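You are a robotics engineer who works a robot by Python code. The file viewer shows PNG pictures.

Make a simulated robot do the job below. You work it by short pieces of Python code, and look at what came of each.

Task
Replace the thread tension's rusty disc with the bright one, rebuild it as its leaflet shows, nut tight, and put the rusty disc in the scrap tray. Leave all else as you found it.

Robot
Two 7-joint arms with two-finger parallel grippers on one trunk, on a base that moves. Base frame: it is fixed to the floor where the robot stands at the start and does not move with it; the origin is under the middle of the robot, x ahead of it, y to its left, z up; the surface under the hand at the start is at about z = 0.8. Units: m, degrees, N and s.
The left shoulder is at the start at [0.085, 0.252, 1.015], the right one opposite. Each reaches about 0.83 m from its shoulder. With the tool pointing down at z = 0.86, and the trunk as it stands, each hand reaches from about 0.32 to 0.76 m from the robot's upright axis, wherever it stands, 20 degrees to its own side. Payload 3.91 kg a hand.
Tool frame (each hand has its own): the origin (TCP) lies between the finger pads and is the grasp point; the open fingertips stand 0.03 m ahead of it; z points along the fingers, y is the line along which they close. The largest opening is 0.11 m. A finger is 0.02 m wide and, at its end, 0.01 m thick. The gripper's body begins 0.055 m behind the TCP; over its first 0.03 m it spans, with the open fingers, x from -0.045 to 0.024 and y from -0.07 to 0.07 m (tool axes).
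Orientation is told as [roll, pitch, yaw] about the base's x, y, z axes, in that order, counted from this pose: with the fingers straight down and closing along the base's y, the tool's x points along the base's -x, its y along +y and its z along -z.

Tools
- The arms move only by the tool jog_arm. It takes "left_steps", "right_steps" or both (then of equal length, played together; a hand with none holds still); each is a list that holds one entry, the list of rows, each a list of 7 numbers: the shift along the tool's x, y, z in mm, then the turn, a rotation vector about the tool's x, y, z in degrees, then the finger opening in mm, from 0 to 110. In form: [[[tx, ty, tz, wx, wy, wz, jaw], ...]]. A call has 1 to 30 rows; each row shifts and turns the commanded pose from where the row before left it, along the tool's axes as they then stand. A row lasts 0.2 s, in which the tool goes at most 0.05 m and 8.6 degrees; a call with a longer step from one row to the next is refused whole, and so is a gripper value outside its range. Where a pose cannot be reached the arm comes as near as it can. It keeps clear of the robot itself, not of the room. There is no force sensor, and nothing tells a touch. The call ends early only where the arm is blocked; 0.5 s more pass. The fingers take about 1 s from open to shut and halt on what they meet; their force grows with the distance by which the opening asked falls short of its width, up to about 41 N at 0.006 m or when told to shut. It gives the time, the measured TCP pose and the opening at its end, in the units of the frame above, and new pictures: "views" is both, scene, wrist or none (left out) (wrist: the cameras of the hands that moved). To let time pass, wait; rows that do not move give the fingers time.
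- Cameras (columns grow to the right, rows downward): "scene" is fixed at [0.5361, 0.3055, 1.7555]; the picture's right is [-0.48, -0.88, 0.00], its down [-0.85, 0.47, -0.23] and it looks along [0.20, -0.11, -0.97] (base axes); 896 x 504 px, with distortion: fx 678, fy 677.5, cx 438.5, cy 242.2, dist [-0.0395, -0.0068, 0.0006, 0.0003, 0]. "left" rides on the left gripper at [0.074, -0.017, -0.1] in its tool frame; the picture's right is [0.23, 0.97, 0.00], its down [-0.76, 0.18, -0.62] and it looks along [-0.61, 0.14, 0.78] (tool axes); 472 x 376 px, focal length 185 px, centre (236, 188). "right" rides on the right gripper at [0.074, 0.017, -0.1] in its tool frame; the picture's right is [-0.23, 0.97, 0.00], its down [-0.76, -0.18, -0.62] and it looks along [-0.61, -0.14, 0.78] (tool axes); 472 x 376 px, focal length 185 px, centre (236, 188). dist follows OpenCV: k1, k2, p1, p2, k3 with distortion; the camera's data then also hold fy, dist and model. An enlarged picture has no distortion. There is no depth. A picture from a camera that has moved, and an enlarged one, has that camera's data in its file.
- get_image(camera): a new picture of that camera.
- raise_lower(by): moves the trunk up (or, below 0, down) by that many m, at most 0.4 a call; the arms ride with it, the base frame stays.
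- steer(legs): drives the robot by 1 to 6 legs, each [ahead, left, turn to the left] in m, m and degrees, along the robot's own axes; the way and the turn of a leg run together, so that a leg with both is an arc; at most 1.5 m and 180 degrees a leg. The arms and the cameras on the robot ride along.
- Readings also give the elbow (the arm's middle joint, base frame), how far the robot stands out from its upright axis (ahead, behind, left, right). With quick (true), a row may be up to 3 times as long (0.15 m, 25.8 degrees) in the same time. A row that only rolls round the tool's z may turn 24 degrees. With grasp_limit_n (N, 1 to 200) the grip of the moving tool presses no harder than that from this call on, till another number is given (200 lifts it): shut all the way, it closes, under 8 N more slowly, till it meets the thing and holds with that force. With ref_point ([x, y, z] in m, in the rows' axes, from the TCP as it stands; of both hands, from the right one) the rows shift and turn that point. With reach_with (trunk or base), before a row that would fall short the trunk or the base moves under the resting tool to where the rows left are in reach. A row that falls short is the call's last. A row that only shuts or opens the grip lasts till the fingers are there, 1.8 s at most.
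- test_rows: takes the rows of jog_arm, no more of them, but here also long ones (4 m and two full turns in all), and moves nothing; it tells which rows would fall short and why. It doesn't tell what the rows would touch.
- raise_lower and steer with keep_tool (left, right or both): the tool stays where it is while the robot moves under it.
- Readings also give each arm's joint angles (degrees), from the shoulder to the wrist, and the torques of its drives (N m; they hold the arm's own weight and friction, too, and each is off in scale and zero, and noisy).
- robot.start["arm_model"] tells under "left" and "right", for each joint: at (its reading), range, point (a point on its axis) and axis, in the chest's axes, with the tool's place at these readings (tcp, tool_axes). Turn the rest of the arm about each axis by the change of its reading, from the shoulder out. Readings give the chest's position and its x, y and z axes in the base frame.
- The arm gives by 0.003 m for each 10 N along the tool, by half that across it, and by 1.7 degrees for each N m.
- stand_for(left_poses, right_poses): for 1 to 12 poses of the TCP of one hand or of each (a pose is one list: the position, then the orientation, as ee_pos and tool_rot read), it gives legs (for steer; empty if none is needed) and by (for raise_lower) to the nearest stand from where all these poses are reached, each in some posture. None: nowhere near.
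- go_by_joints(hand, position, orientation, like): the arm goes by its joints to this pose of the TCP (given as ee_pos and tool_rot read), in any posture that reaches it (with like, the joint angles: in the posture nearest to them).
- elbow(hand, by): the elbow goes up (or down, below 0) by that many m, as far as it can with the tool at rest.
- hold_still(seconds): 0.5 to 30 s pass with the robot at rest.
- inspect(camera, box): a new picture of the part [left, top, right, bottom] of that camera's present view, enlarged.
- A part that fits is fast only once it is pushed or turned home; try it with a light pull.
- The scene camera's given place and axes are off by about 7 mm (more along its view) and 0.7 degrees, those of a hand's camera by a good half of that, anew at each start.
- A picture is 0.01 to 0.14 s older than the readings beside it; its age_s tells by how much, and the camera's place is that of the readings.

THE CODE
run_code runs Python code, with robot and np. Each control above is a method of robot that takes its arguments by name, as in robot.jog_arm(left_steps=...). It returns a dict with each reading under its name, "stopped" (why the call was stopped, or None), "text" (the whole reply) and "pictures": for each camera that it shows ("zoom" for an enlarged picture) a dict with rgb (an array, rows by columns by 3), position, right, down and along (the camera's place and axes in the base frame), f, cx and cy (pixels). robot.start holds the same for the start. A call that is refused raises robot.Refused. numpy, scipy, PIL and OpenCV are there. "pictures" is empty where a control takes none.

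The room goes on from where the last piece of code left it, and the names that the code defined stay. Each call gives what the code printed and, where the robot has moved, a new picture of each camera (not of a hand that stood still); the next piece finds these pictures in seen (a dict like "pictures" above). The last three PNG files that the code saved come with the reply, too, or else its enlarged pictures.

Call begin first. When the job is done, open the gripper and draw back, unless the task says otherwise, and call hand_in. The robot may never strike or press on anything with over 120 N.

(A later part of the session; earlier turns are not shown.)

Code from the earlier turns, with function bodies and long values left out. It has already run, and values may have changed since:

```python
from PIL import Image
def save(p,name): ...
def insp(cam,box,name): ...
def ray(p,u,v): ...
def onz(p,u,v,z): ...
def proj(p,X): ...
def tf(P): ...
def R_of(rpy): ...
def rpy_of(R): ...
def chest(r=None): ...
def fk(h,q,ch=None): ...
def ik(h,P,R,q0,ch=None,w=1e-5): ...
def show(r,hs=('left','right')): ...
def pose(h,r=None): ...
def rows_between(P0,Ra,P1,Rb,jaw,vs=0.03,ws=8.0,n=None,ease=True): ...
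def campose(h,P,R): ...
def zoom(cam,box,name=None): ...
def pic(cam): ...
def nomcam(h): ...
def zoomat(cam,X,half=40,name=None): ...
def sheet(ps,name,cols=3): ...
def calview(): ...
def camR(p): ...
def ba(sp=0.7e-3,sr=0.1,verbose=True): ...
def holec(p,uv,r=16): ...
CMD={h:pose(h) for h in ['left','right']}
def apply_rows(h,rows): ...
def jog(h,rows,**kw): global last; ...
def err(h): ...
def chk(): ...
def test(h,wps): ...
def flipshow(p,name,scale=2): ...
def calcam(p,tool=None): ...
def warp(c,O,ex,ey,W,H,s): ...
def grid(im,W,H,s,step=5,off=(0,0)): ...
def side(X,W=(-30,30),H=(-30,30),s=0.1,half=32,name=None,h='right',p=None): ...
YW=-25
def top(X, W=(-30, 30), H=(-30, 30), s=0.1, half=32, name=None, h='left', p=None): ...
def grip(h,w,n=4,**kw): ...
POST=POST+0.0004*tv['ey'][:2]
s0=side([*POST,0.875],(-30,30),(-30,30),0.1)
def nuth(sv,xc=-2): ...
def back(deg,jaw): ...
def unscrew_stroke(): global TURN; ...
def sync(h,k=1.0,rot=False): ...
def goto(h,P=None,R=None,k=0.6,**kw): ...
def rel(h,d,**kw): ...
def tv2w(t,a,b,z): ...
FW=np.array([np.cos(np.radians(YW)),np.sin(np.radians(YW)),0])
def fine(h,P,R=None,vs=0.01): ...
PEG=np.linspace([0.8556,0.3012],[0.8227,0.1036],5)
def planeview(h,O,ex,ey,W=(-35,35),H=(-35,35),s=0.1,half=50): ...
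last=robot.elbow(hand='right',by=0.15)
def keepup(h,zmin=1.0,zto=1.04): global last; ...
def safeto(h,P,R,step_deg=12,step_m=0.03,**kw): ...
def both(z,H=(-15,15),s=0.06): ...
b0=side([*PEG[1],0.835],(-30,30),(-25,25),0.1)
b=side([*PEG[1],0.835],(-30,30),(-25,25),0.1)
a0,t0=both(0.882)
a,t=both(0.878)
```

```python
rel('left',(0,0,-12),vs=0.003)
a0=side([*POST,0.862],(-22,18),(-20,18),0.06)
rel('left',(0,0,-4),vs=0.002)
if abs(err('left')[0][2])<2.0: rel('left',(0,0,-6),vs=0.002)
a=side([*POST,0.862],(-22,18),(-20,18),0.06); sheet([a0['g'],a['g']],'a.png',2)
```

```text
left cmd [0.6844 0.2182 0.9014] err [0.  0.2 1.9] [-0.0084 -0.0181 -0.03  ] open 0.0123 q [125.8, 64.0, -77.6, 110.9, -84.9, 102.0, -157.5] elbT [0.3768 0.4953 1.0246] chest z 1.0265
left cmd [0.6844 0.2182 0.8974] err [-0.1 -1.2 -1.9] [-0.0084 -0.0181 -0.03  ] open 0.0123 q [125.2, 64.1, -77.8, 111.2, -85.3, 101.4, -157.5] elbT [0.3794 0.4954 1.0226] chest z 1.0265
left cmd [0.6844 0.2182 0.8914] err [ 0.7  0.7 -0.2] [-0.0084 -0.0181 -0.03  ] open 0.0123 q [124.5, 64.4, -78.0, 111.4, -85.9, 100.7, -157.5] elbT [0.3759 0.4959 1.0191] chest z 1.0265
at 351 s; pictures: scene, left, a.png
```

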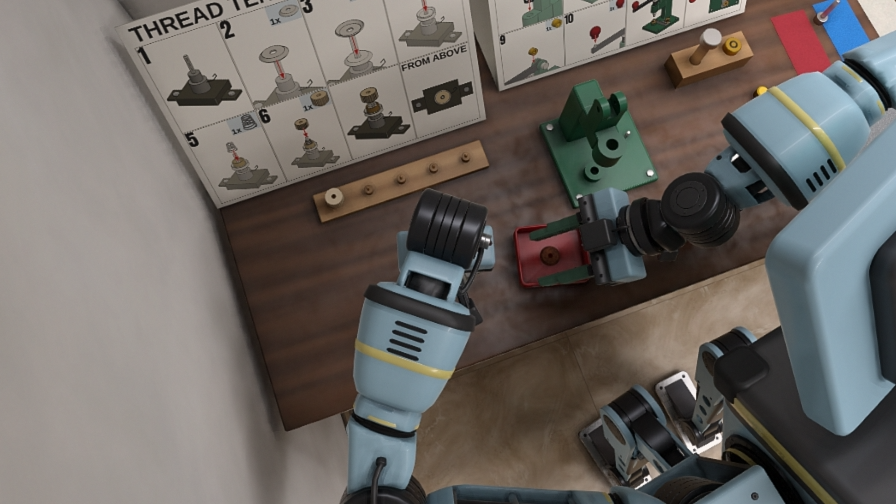

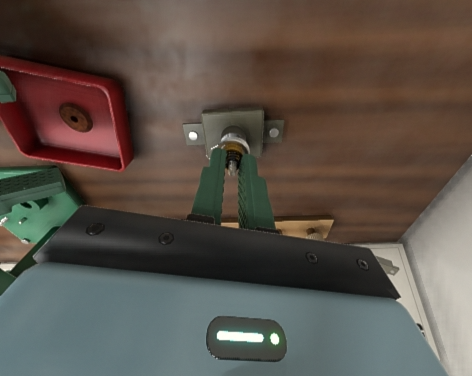

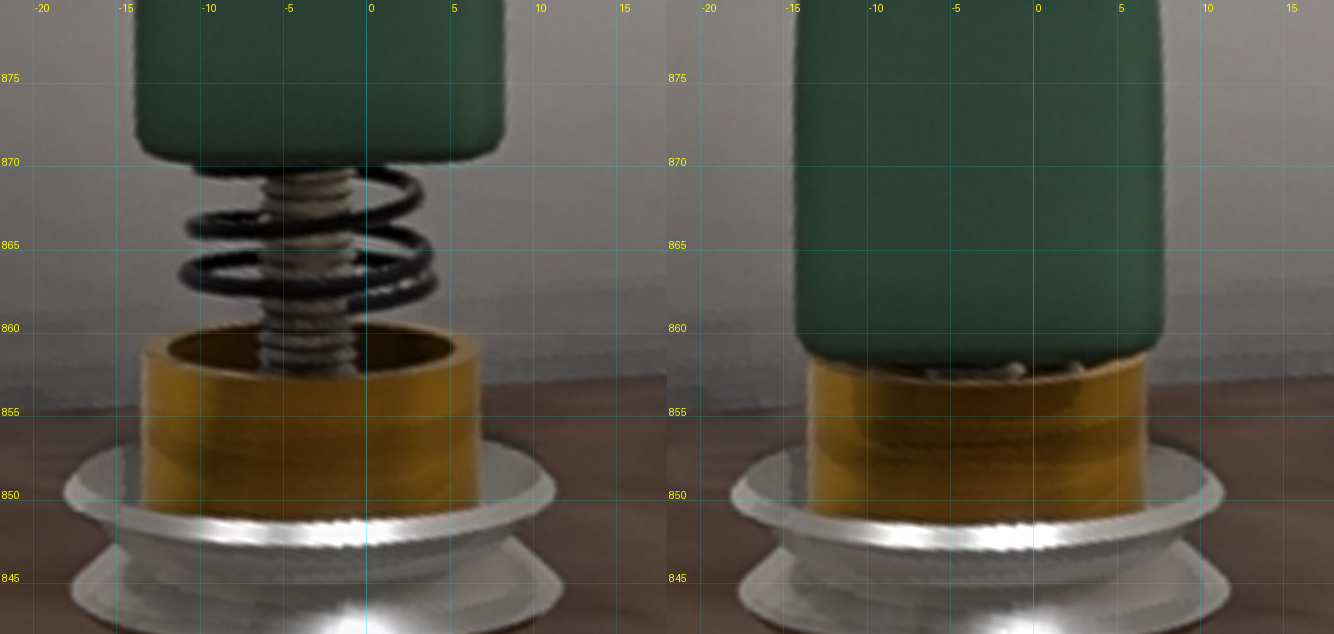

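```python
jog('left',[[0,0,0,0,0,0,w] for w in (17,26,26)])
rel('left',(0,0,14),vs=0.005,quiet=True); rel('left',(0,0,30),quiet=True)
a=side([*POST,0.858],(-30,30),(-25,25),0.1)
goto('left',[0.80,0.28,0.925],R_of([0,0,0]),jaw=38,quiet=True)
goto('left',[*PEG[0],0.91],R_of([0,0,5]))
grip('right',80,2)
fine('left',[*PEG[0],0.878])
b=side([*PEG[0],0.835],(-35,35),(-25,25),0.1); t=top([*PEG[0],0.843],(-30,30),(-25,25),0.1,half=45)
sheet([a['g'],b['g'],t['g']],'a.png',2)
```

```text
left cmd [0.8556 0.3012 0.91  ] err [ 1.5 -1.6  1.3] [ 0. -0. -0.] open 0.0386 q [127.9, 41.1, -78.9, 52.7, -96.2, 102.0, -163.9] elbT [0.4898 0.4214 1.0396] chest z 1.0304
right opening 0.0803
left at [0.8556 0.3012 0.878 ] err [-0.2  1.8 -0.1] [ 0.1083 -0.0909  0.0001] 0.0386 [124.6, 42.5, -79.1, 54.9, -96.4, 98.8, -163.1]
at 359 s; pictures: scene, right, left, a.png
```

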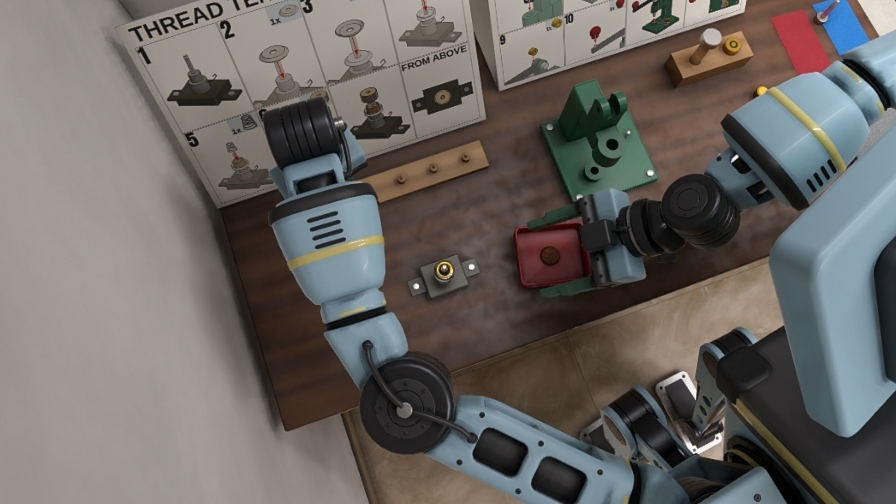

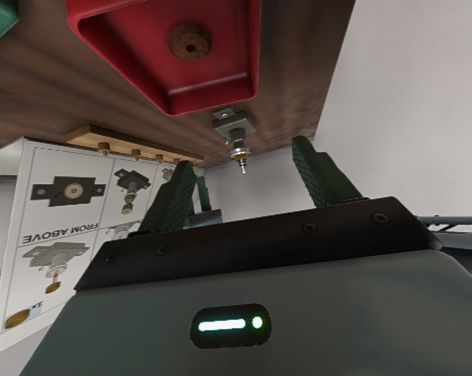

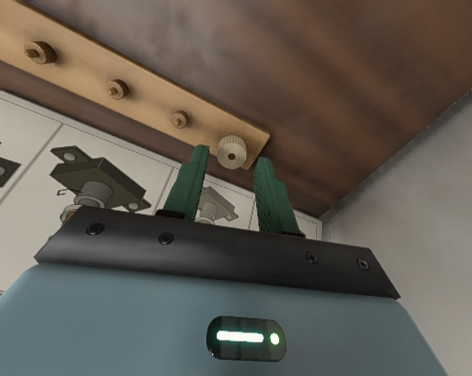

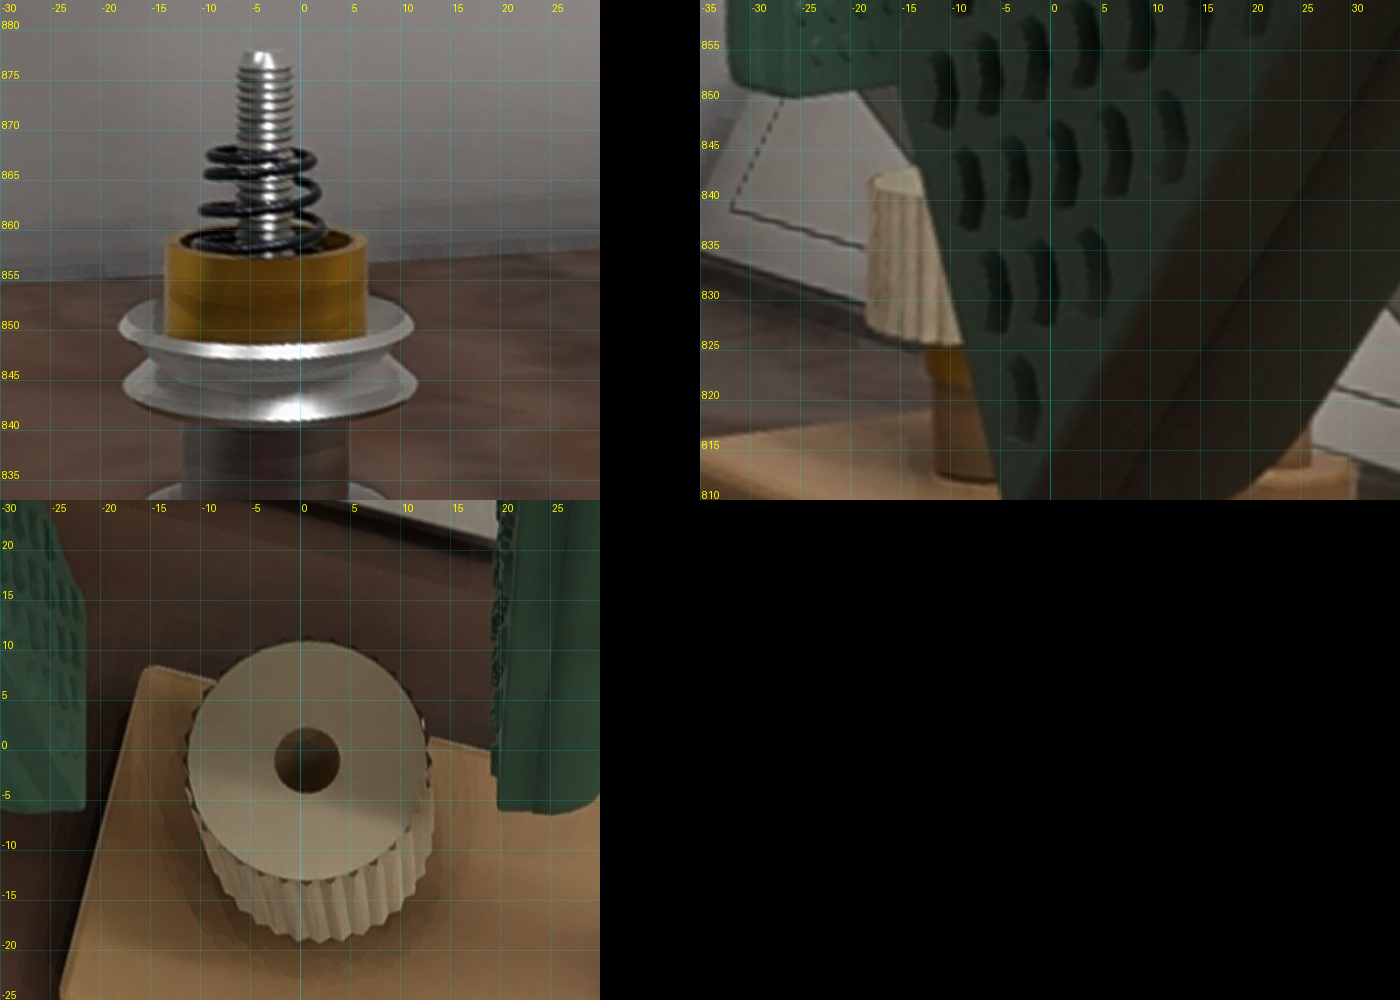

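```python
grip('right',110,2)
rel('left',0.7*t['ex']-0.9*t['ey']+[0,0,-19.5],vs=0.004)
b=side([*PEG[0],0.835],(-35,35),(-25,25),0.1); t=top([*PEG[0],0.843],(-30,30),(-25,25),0.1,half=45)
sheet([b['g'],t['g']],'a.png',2)
```

```text
right opening 0.1101
left cmd [0.8548 0.3004 0.8585] err [-1.0644  1.4758  0.7   ] [ 0.1083 -0.0909  0.0001] open 0.0386 q [122.6, 43.1, -79.2, 56.2, -96.6, 96.9, -162.4] elbT [0.4808 0.4311 1.0144] chest z 1.0304
at 361 s; pictures: scene, right, left, a.png
```

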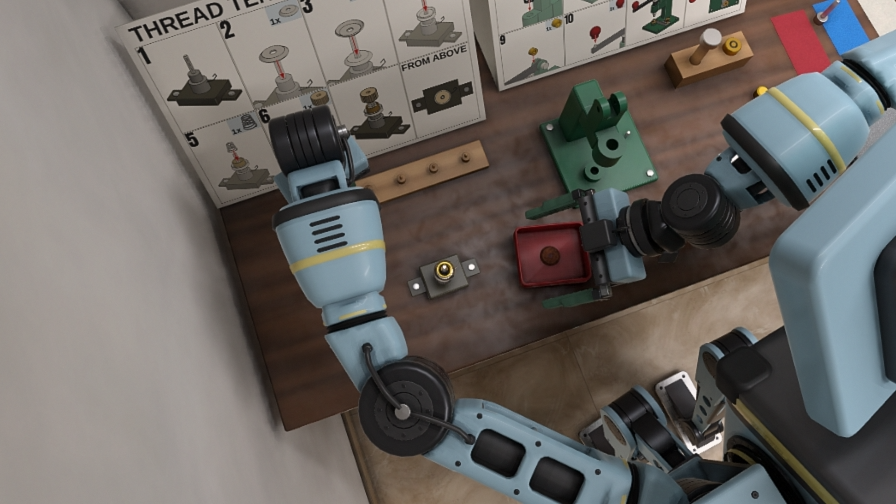

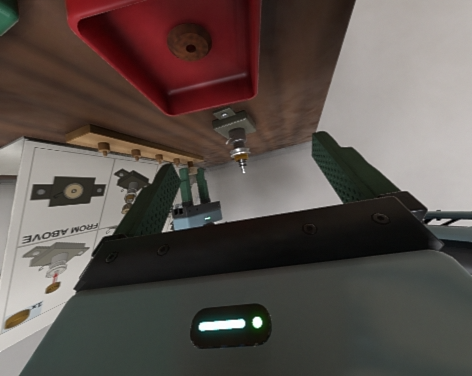

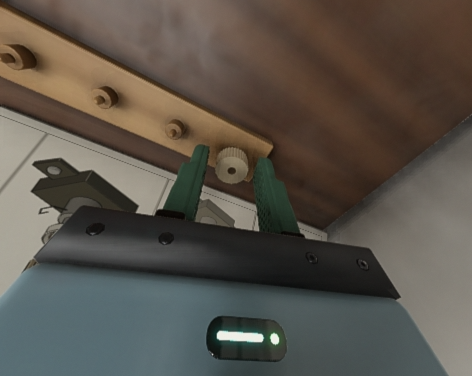

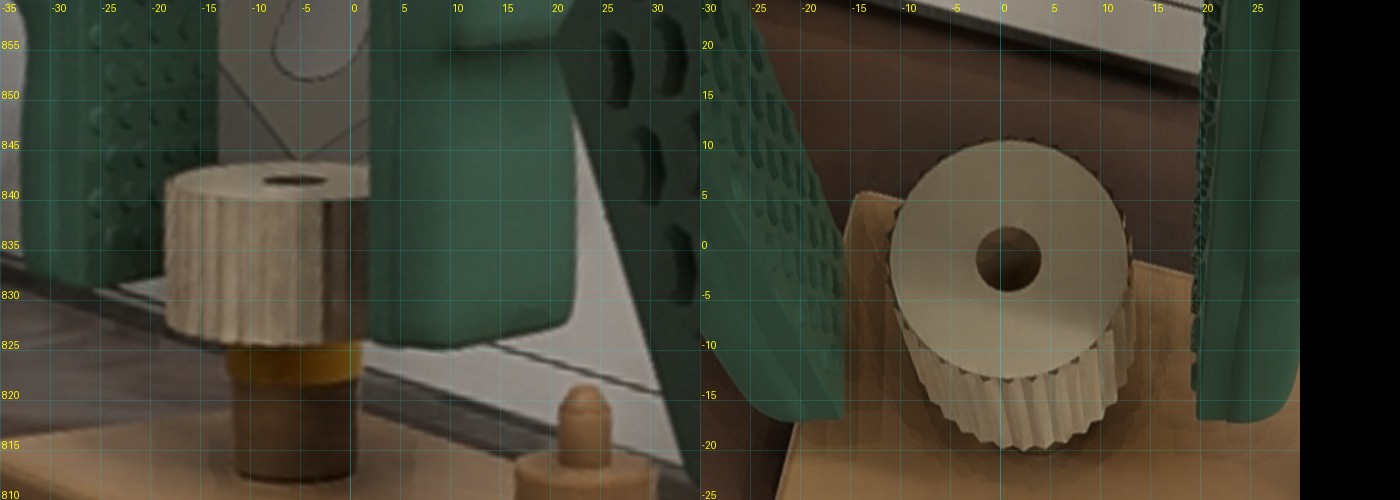

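```python
grip('left',0,3,grasp_limit_n=200)
rel('left',(0,0,15),vs=0.003)
rel('left',(0,0,50),quiet=True)
goto('left',[0.78,0.27,0.935],R_of([0,0,-3]),quiet=True)
goto('left',[*POST,0.94],R_of([0,0,YW]))
fine('left',[*POST,0.920],vs=0.005)
a=side([*POST,0.885],(-22,18),(-20,20),0.06); t=top([*POST,0.8792],(-20,20),(-20,20),0.06,half=36); sheet([a['g'],t['g']],'a.png',2)
```

```text
left opening 0.0243
left cmd [0.8548 0.3004 0.8735] err [-1.2644  0.7758 -1.2   ] [ 0.1083 -0.0909  0.0001] open 0.0243 q [123.9, 43.0, -79.0, 56.1, -96.4, 98.4, -162.4] elbT [0.4792 0.4275 1.0208] chest z 1.0304
left cmd [0.6848 0.2179 0.94  ] err [-0.8625  1.169  -1.2   ] [ 0.3564  0.0545 -0.0005] open 0.0243 q [125.5, 62.3, -72.4, 108.9, -83.5, 107.5, -157.3] elbT [0.3874 0.488  1.0347] chest z 1.0353
left at [0.6848 0.2179 0.92  ] err [ 0.6375 -0.331   1.1   ] [ 0.1069  0.0163 -0.0002] 0.0243 [123.3, 62.9, -73.0, 110.0, -85.2, 105.3, -157.2]
at 368 s; pictures: scene, left, a.png
```

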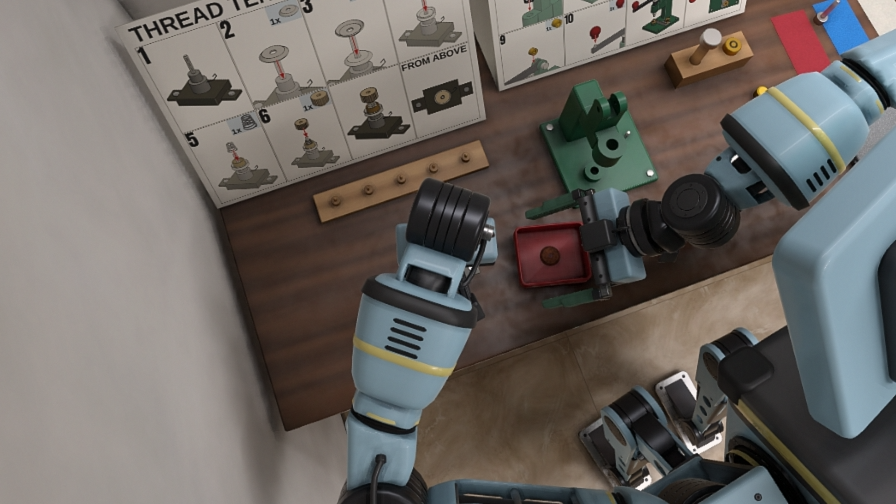

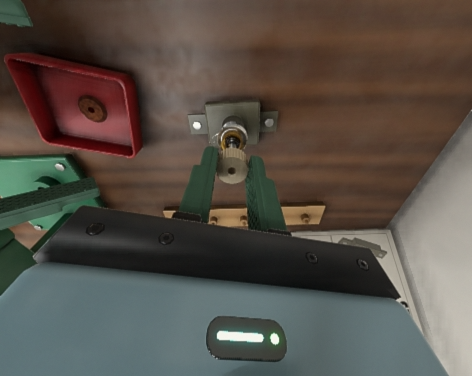

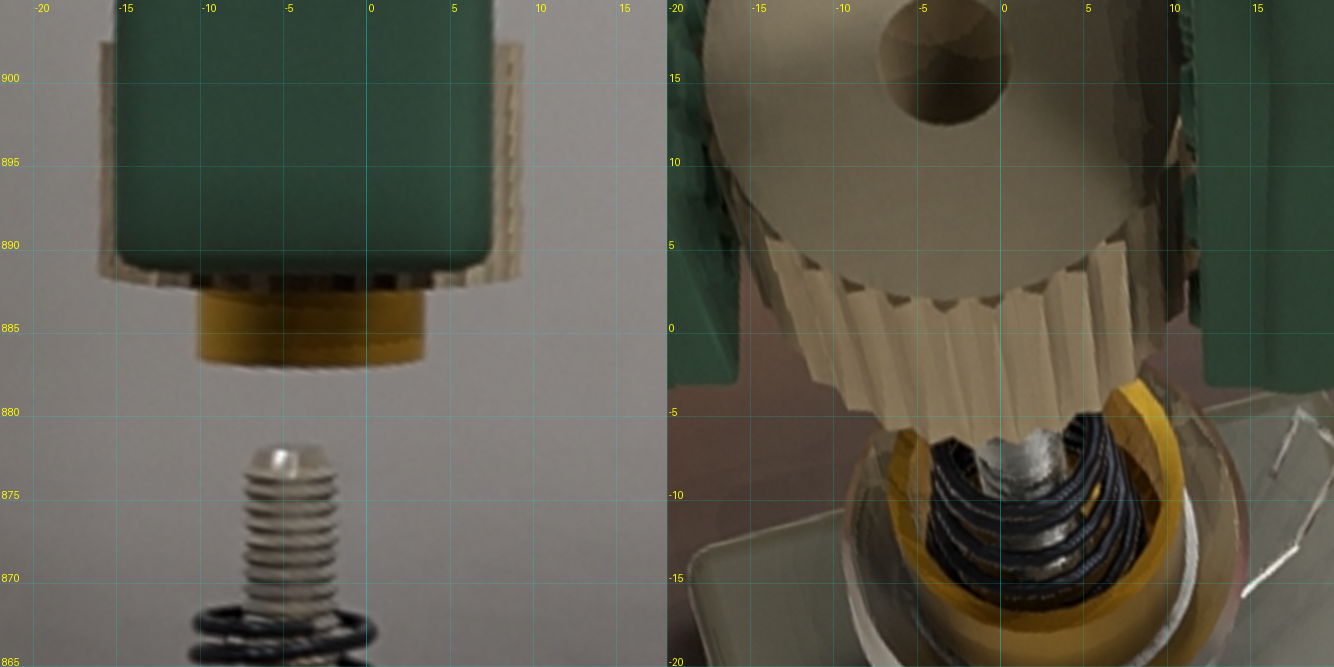

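```python
rel('left',-1.0*FW+[0,0,-4.5],vs=0.002); sync('left')
a=side([*POST,0.882],(-22,18),(-20,20),0.06); t=top([*POST,0.8792],(-20,20),(-20,20),0.06,half=36); sheet([a['g'],t['g']],'a.png',2)
```

```text
left cmd [0.6839 0.2184 0.9155] err [ 0.2438 -0.2536 -2.2   ] [ 0.0647 -0.0742  0.0999] open 0.0243 q [122.6, 63.1, -73.2, 110.3, -85.6, 104.7, -157.2] elbT [0.38   0.4919 1.0264] chest z 1.0353
at 369 s; pictures: scene, left, a.png
```

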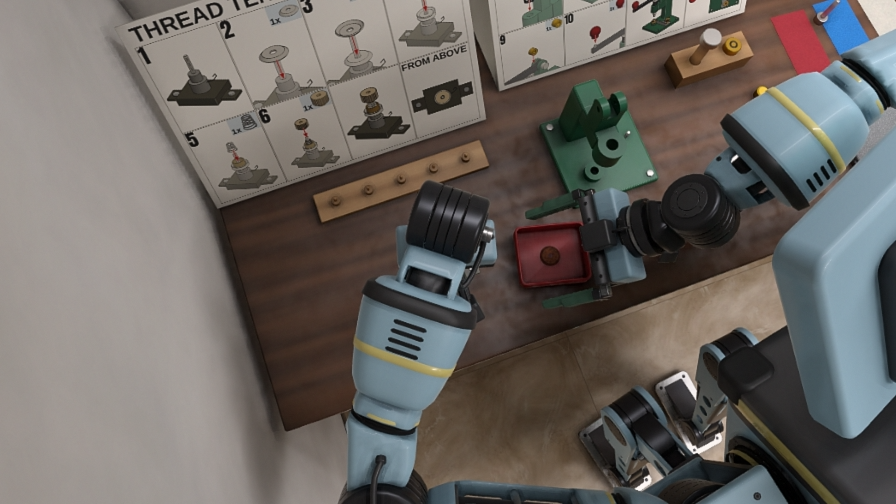

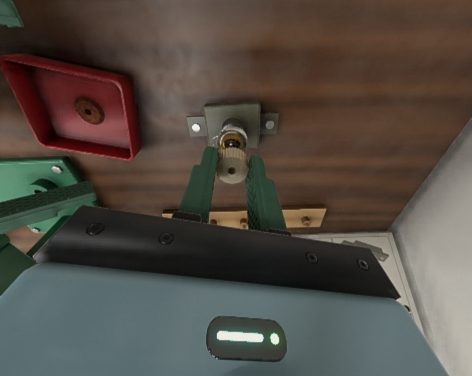

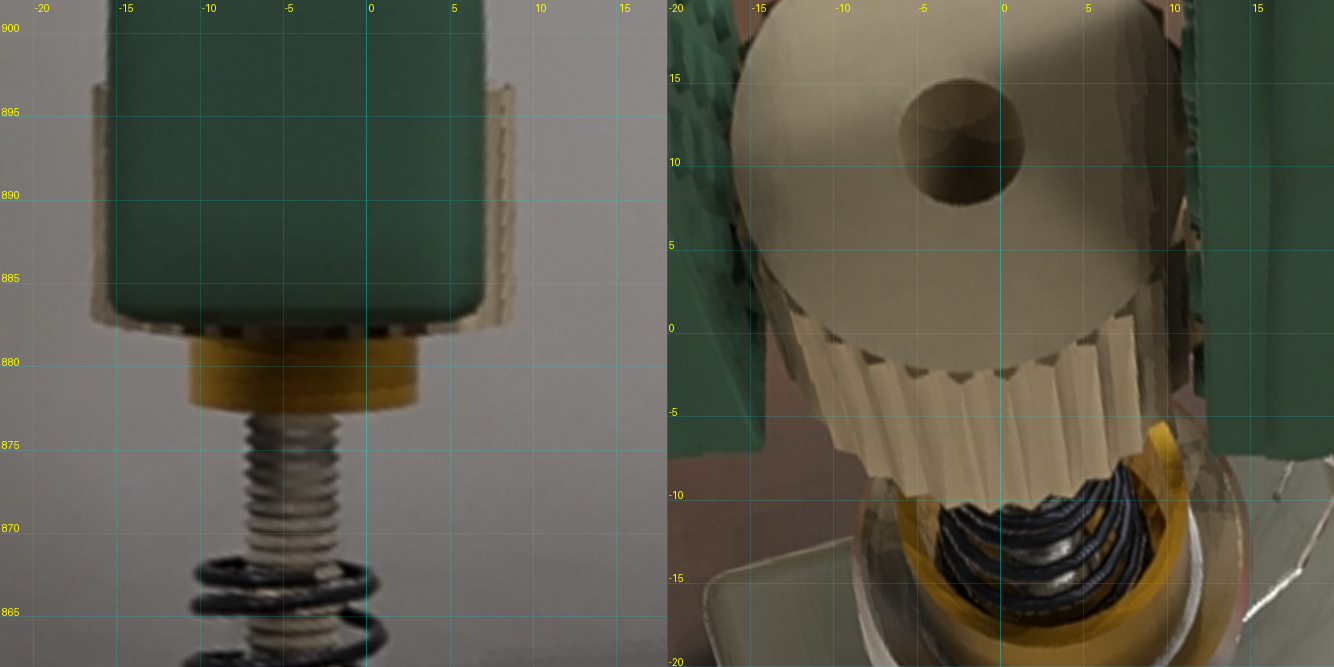

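```python
rel('left',-0.5*FW+[0,0,-3],vs=0.0015)
a0=side([*POST,0.872],(-22,18),(-27,20),0.06)
rel('left',(0,0,-3.3),vs=0.0015)
a=side([*POST,0.872],(-22,18),(-27,20),0.06); sheet([a0['g'],a['g']],'a.png',2)
```

```text
left cmd [0.6836 0.2183 0.9103] err [ 0.9532 -0.5113  2.7   ] [ 0.0647 -0.0743 -0.0001] open 0.0243 q [122.3, 63.3, -73.3, 110.6, -85.9, 104.3, -157.3] elbT [0.3828 0.4918 1.0227] chest z 1.0353
left cmd [0.6836 0.2183 0.907 ] err [0.7532 0.3887 1.8   ] [0.0163 0.0586 0.0001] open 0.0243 q [121.9, 63.4, -73.4, 110.7, -86.0, 104.0, -157.3] elbT [0.3791 0.4889 1.0244] chest z 1.0353
at 371 s; pictures: scene, left, a.png
```

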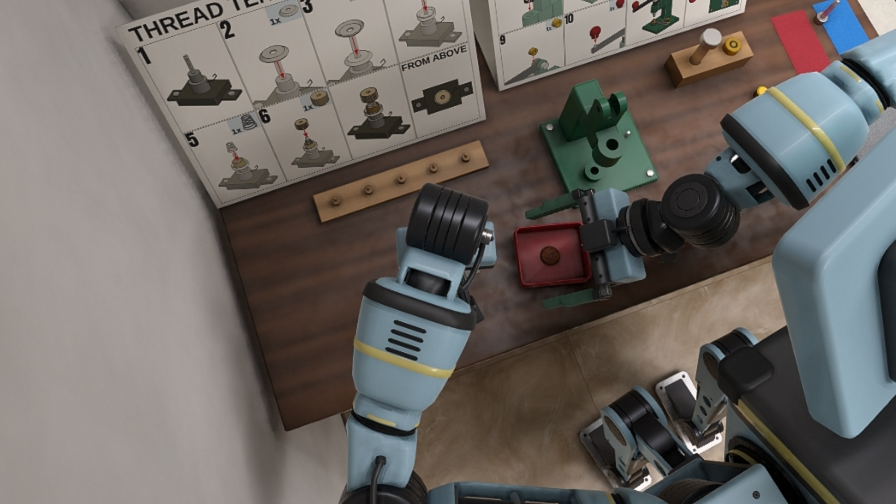

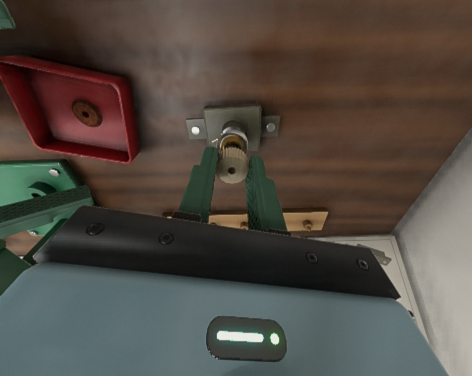

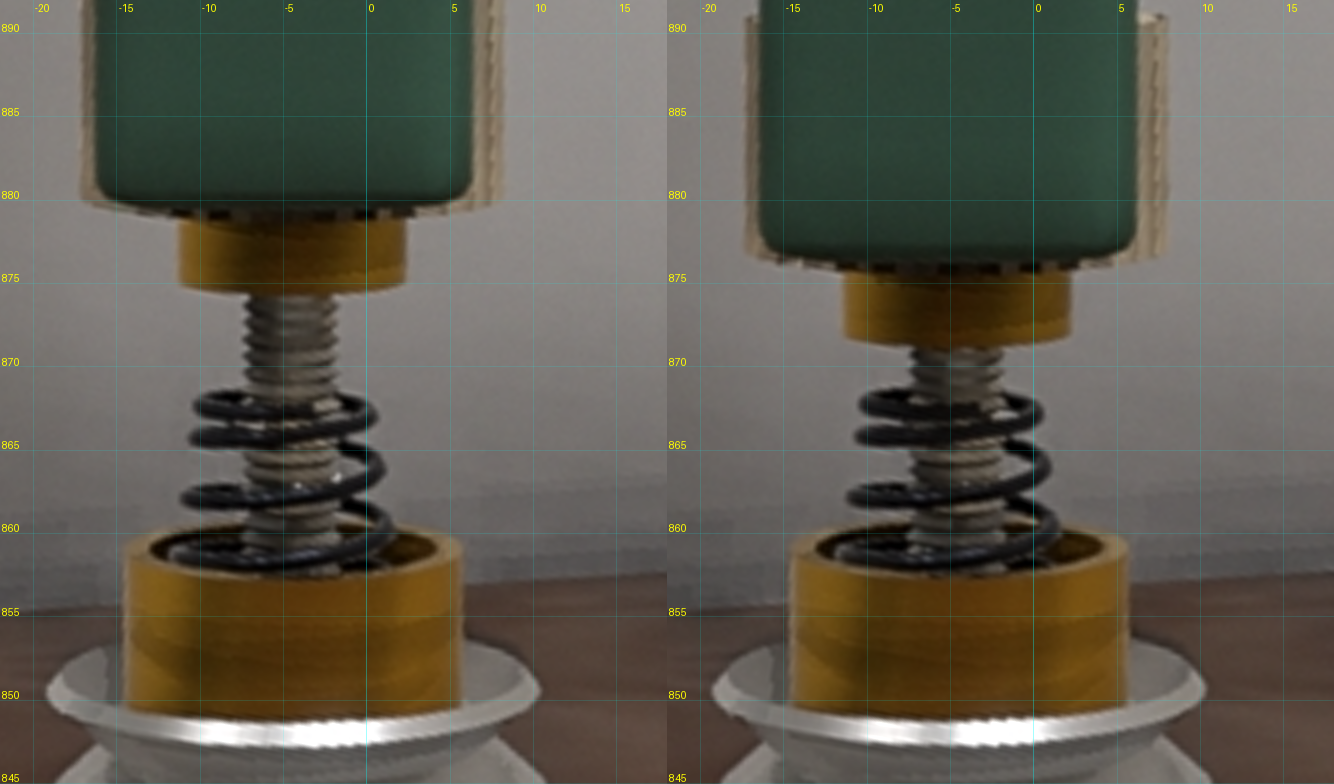

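```python
def nh(): 
    sv=side([*POST,0.875]); return nuth(sv,-4.5),sv
DOWN=0
def screw_stroke(deg=315,push=0.0):
    global DOWN
    jog('left',[[0,0,0,0,0,0,w] for w in (30,42)])
    back(-(290-np.round(rpy_of(CMD['left'][1])[2]+40)%360+40),42)
    keepup('left',0.99,1.02)
    n=int(round(deg/15))
    jog('left',[[0,0,0,0,0,0,0]]*3+[[0,0,push,0,0,0,0]]+[[0,0,deg/360/n,0,0,deg/n,0]]*n+[[0,0,0,0,0,0,0]]); DOWN+=deg
    h,sv=nh(); print(DOWN,h,err('left'),last['left_opening'],last['left_joint angles'][6],last['left_joint torques'][6],last['left_elbow'],last['left_ee_pos']); return sv
print(nh()[0],rpy_of(CMD['left'][1]), -(290-np.round(rpy_of(CMD['left'][1])[2]+40)%360+40))
sync('left')
sv=screw_stroke(315,0.7); Image.fromarray(sv['g']).save('a.png')
```

```text
(np.float64(875.6), np.float64(848.0), np.float64(27.6)) [  0.21     0.14   -25.0001] -315.0
315 (np.float64(874.8), np.float64(848.2), np.float64(26.6)) (array([-0.499 , -0.3069, -1.125 ]), array([-0.159 , -0.0801, -0.1998])) 0.0234 -157.7 -0.1 [0.4606, 0.4186, 1.0252] [0.6839, 0.2184, 0.9061]
at 381 s; pictures: scene, a.png
```

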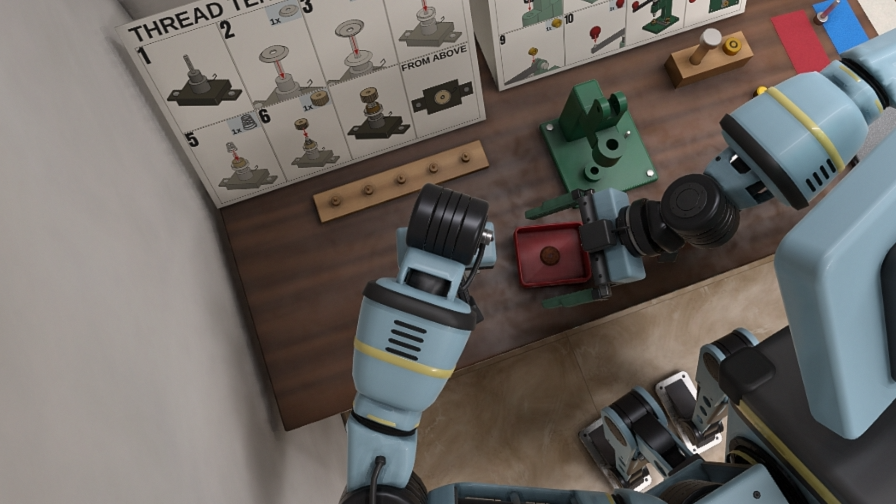

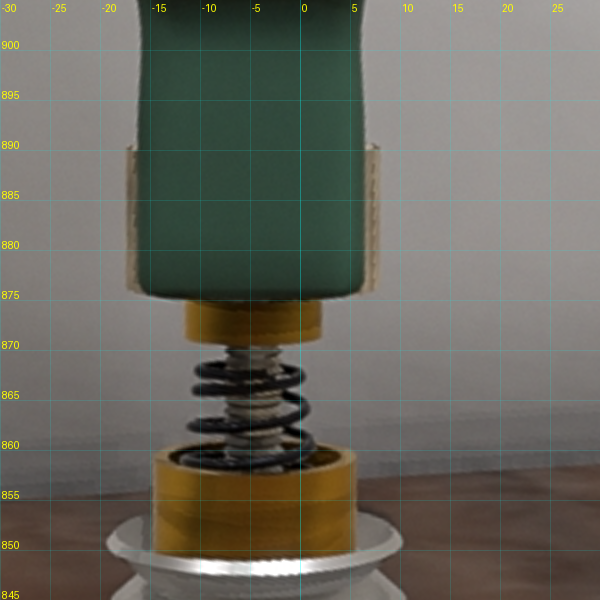

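```python
def collar(sv,xc=-4.5):
    im=sv['im'].astype(float); s=sv['s']; c0=int((xc-3-sv['W'][0])/s); c1=int((xc+3-sv['W'][0])/s)
    col=im[:,c0:c1].mean(1); z=sv['X'][2]*1000+sv['H'][1]-np.arange(len(col))*s
    sat=(col[:,0]-col[:,2])/(col[:,0]+1); i=np.where(sat>0.6)[0][0]
    while sat[i]>0.5: i+=1
    m=(z>845)&(z<852); g=col[:,2]*m; j=np.where(g>0.6*g.max())[0]
    return round(float(z[i]-z[j].mean()),2)
print('start',collar(s0,-2),'now',collar(sv))
ims=[]
for k in range(3):
    sync('left')
    if k==0: rel('left',(0,0,0),quiet=True)
    sv=screw_stroke(315,0.0); print('   collar',collar(sv)); ims.append(sv['g'])
sheet(ims,'a.png',3)
```

```text
start 19.05 now 22.3
630 (np.float64(874.0), np.float64(848.25), np.float64(25.75)) (array([ 0.3006, -0.4038,  2.175 ]), array([-0.1591, -0.08  , -0.2998])) 0.0234 -157.7 -0.17 [0.4583, 0.4164, 1.0238] [0.6842, 0.218, 0.9074]
   collar 21.35
945 (np.float64(872.9), np.float64(848.05), np.float64(24.85)) (array([-0.4994, -0.6038,  0.175 ]), array([-0.1166,  0.0102,  0.0003])) 0.0242 -157.6 0.05 [0.4604, 0.4154, 1.0237] [0.6837, 0.2174, 0.9067]
   collar 20.15
1260 (np.float64(871.8), np.float64(847.85), np.float64(23.95)) (array([-0.1994,  0.6962,  0.775 ]), array([-0.4307,  0.0471, -0.1994])) 0.0244 -157.8 -0.08 [0.4586, 0.4179, 1.0221] [0.6835, 0.2181, 0.9066]
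   collar 19.25
at 414 s; pictures: scene, a.png
```

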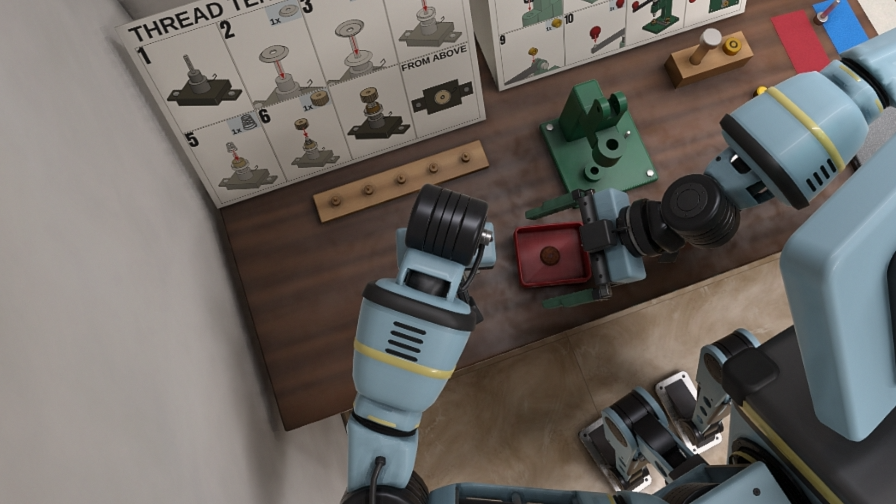

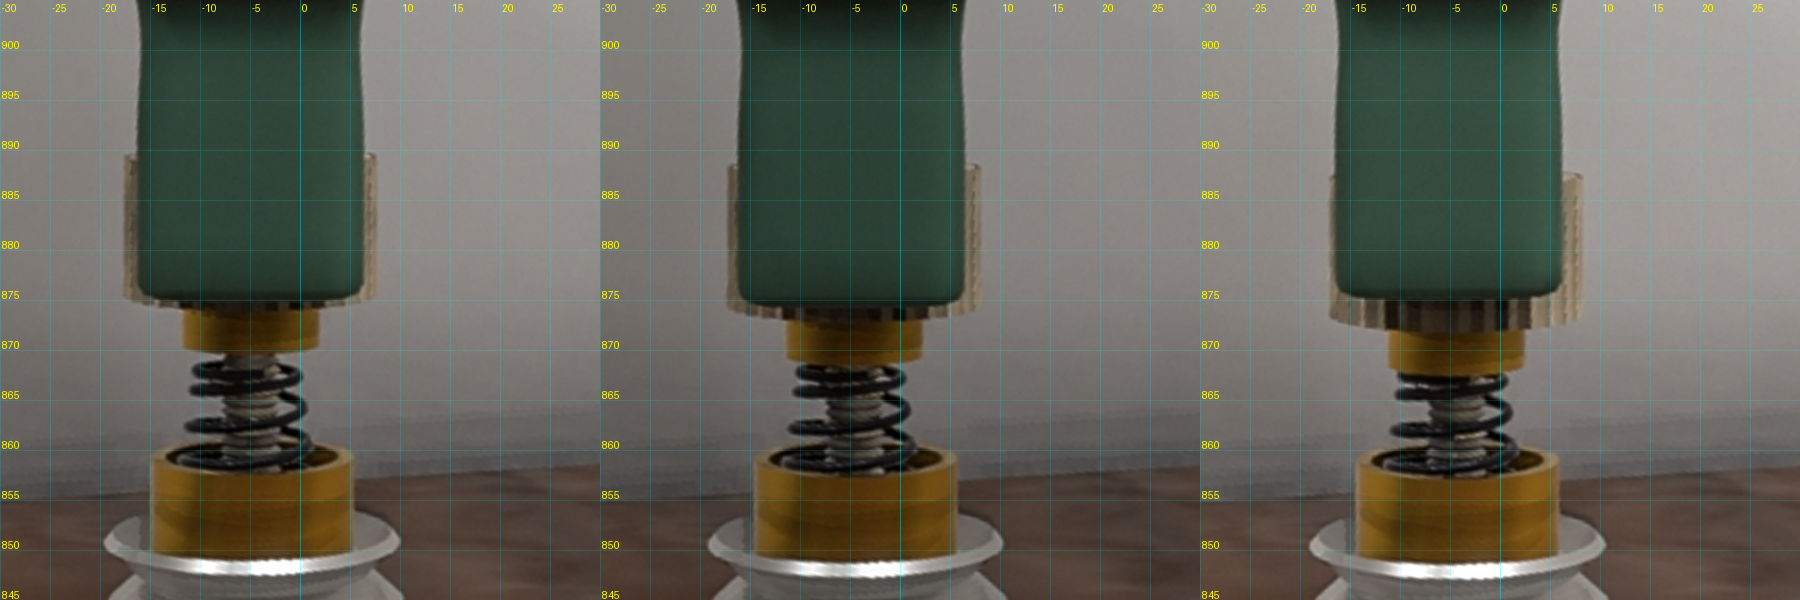

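```python
jog('left',[[0,0,0,0,0,0,w] for w in (30,42)]); sync('left')
rel('left',0.4*FW+[0,0,-2.0],quiet=True)
back(-315,42); print(last['left_elbow'])
grip('left',0,3); sync('left')
def nutimg(): return zoom('left',[192,130,272,194])['rgb']
NI=[nutimg()]; ang=0; q70=last['left_joint angles'][6]
for k in range(38):
    jog('left',[[0,0,8/360,0,0,4,0],[0,0,0,0,0,4,0],[0,0,0,0,0,0,0]]); ang+=8
    tq=last['left_joint torques'][6]; e=err('left')[1][2]
    print(ang,tq,round(e,2),last['left_opening'],round(q70-last['left_joint angles'][6],1),last['left_ee_pos'][2])
    if abs(tq)>0.3 or abs(e)>0.9: break
NI.append(nutimg()); h,sv=nh(); print(h,collar(sv)); sheet(NI+[sv['g']],'a.png',3)
```

```text
[0.4577, 0.415, 1.0294]
left opening 0.0236
8 -0.11 -0.0 0.0235 7.8 0.9068
16 -0.08 0.1 0.0235 15.8 0.9068
24 -0.16 0.1 0.0235 23.8 0.9068
32 -0.06 -0.0 0.0235 31.8 0.9068
40 -0.08 0.2 0.0235 39.7 0.9068
48 -0.12 -0.1 0.0235 48.1 0.9067
56 -0.13 -0.0 0.0235 56.0 0.9067
64 -0.1 -0.0 0.0235 63.9 0.9067
72 -0.12 0.1 0.0235 71.8 0.9067
80 -0.05 0.1 0.0235 79.8 0.9066
88 -0.14 0.1 0.0235 87.9 0.9066
96 -0.1 0.2 0.0235 95.8 0.9066
104 -0.13 0.1 0.0235 103.9 0.9066
112 -0.1 0.4 0.0235 111.7 0.9066
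120 -0.05 0.1 0.0235 120.0 0.9065
128 -0.1 0.2 0.0235 127.7 0.9065
136 -0.17 0.1 0.0235 135.8 0.9065
144 -0.08 -0.1 0.0235 143.9 0.9065
152 -0.08 0.1 0.0235 151.8 0.9065
160 -0.12 0.0 0.0235 159.8 0.9064
168 -0.15 0.1 0.0235 167.7 0.9064
176 -0.15 0.2 0.0235 175.6 0.9064
184 -0.16 0.3 0.0235 183.6 0.9064
192 -0.1 -0.0 0.0235 191.8 0.9064
200 -0.16 0.4 0.0235 199.5 0.9064
208 -0.06 -0.1 0.0235 208.0 0.9064
216 -0.18 0.1 0.0234 215.7 0.9064
224 -0.19 0.1 0.0234 223.7 0.9064
232 -0.12 0.1 0.0235 231.6 0.9064
240 -0.18 0.4 0.0235 239.5 0.9064
248 -0.23 0.1 0.0235 247.9 0.9064
256 -0.23 0.4 0.0235 255.6 0.9064
264 -0.22 0.2 0.0235 263.7 0.9064
272 -0.22 0.4 0.0235 271.6 0.9064
280 -0.23 0.4 0.0235 279.5 0.9064
288 -0.21 0.4 0.0235 287.5 0.9063
296 -0.28 0.4 0.0235 295.6 0.9063
304 -0.19 0.5 0.0235 303.6 0.9063
(np.float64(871.2), np.float64(847.6), np.float64(23.6)) 19.1
at 448 s; pictures: scene, left, a.png
```

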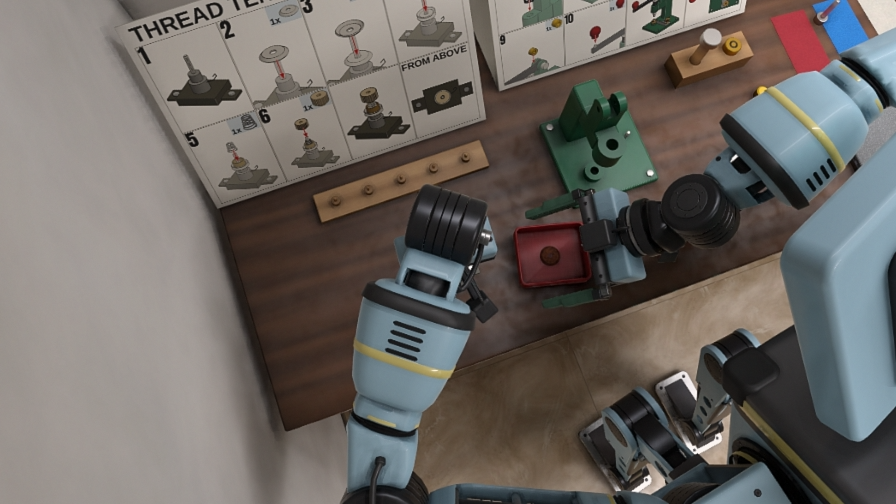

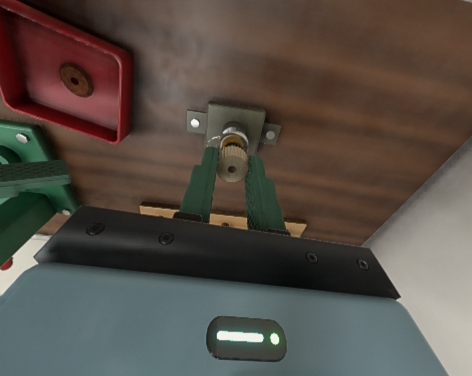

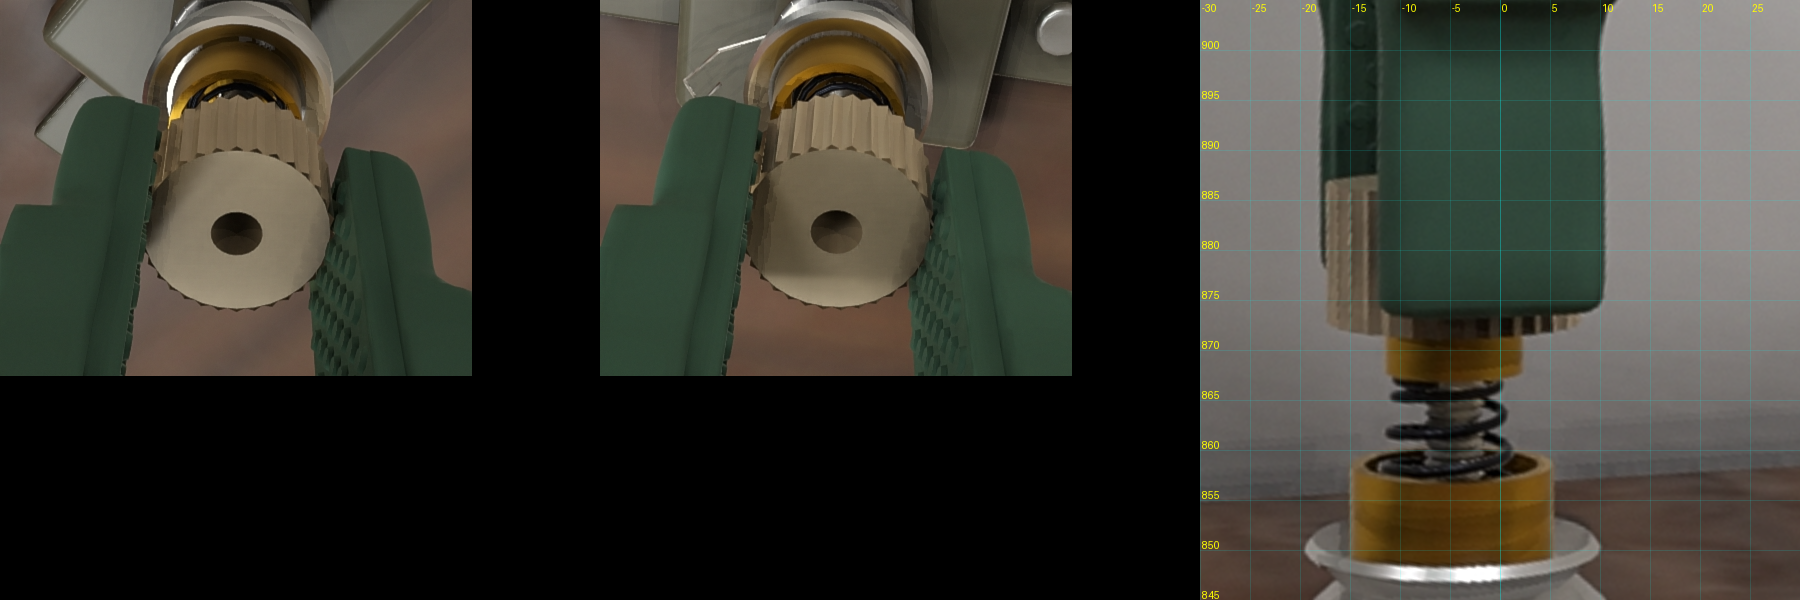

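```python
DOWN+=304
jog('left',[[0,0,0,0,0,0,w] for w in (30,42)]); print('open torque',last['left_joint torques'][6])
back(-304,42); print(last['left_elbow'],'open torque',last['left_joint torques'][6])
sync('left'); grip('left',0,3); sync('left')
h,sv0=nh(); print(h,collar(sv0))
NI=[nutimg()]; ang=0; q70=last['left_joint angles'][6]; T=[]
for k in range(24):
    jog('left',[[0,0,0,0,0,4,0],[0,0,0,0,0,4,0],[0,0,0,0,0,0,0]]); ang+=8
    tq=last['left_joint torques'][6]; e=err('left')[1][2]; T.append(tq)
    print(ang,tq,round(e,2),last['left_opening'],round(q70-last['left_joint angles'][6],1),last['left_ee_pos'][2])
    if abs(tq)>0.5 or np.mean(T[-3:])<-0.4 or abs(e)>1.2: break
DOWN+=ang
NI.append(nutimg()); h,sv=nh(); print(h,collar(sv)); sheet(NI+[sv0['g'],sv['g']],'a.png',2)
```

```text
open torque -0.08
[0.4572, 0.4187, 1.0271] open torque -0.02
left opening 0.0238
(np.float64(870.9), np.float64(847.55), np.float64(23.35)) 19.15
8 -0.28 0.4 0.0238 7.6 0.9047
16 -0.29 0.3 0.0238 15.8 0.9047
24 -0.32 0.5 0.0237 23.8 0.9047
32 -0.7 1.1 0.0238 31.1 0.9053
(np.float64(870.8), np.float64(847.5), np.float64(23.3)) 19.1
at 457 s; pictures: scene, left, a.png
```

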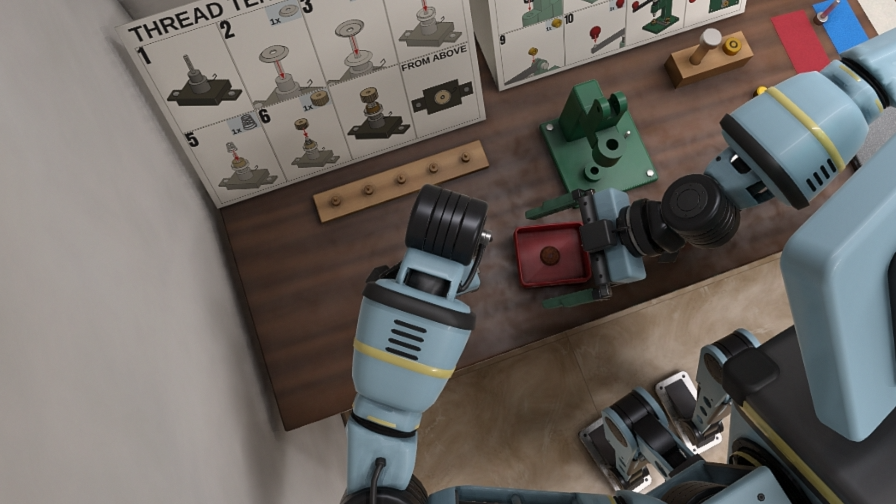

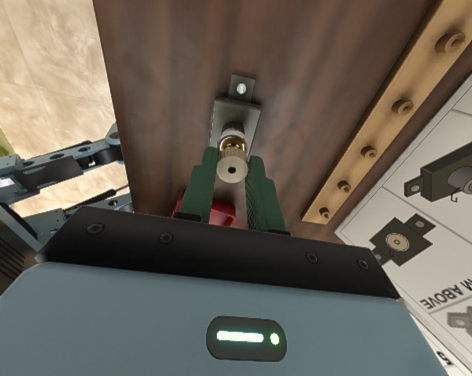

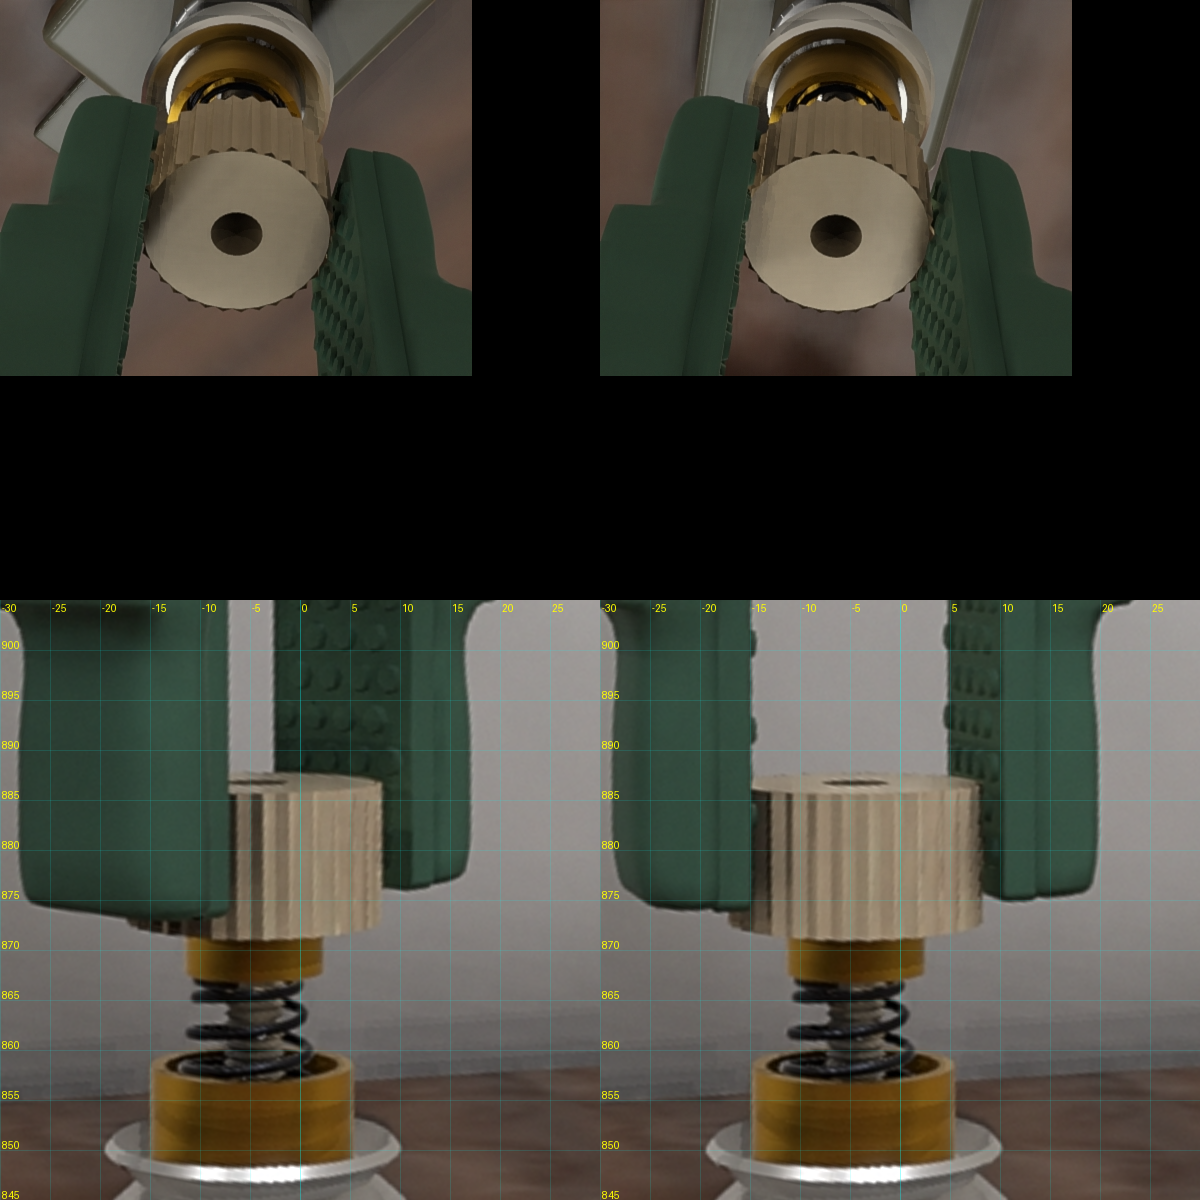

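```python
jog('left',[[0,0,0,0,0,0,w] for w in (32,46,46)]); sync('left',1,True)
rel('left',(0,0,20),vs=0.007,quiet=True); rel('left',(0,0,25),quiet=True)
back(130,46); back(138,46); print(last['left_elbow'],last['left_tool_rot'])
a=side([*POST,0.858],(-30,30),(-45,40),0.09,half=40); z=zoomat('left',[*POST,0.85],50)
sheet([a['g'],z['rgb']],'a.png',2)
```

```text
[0.4677, 0.4107, 1.0365] [0.1, 0.0, -10.1]
at 464 s; pictures: scene, left, a.png
```

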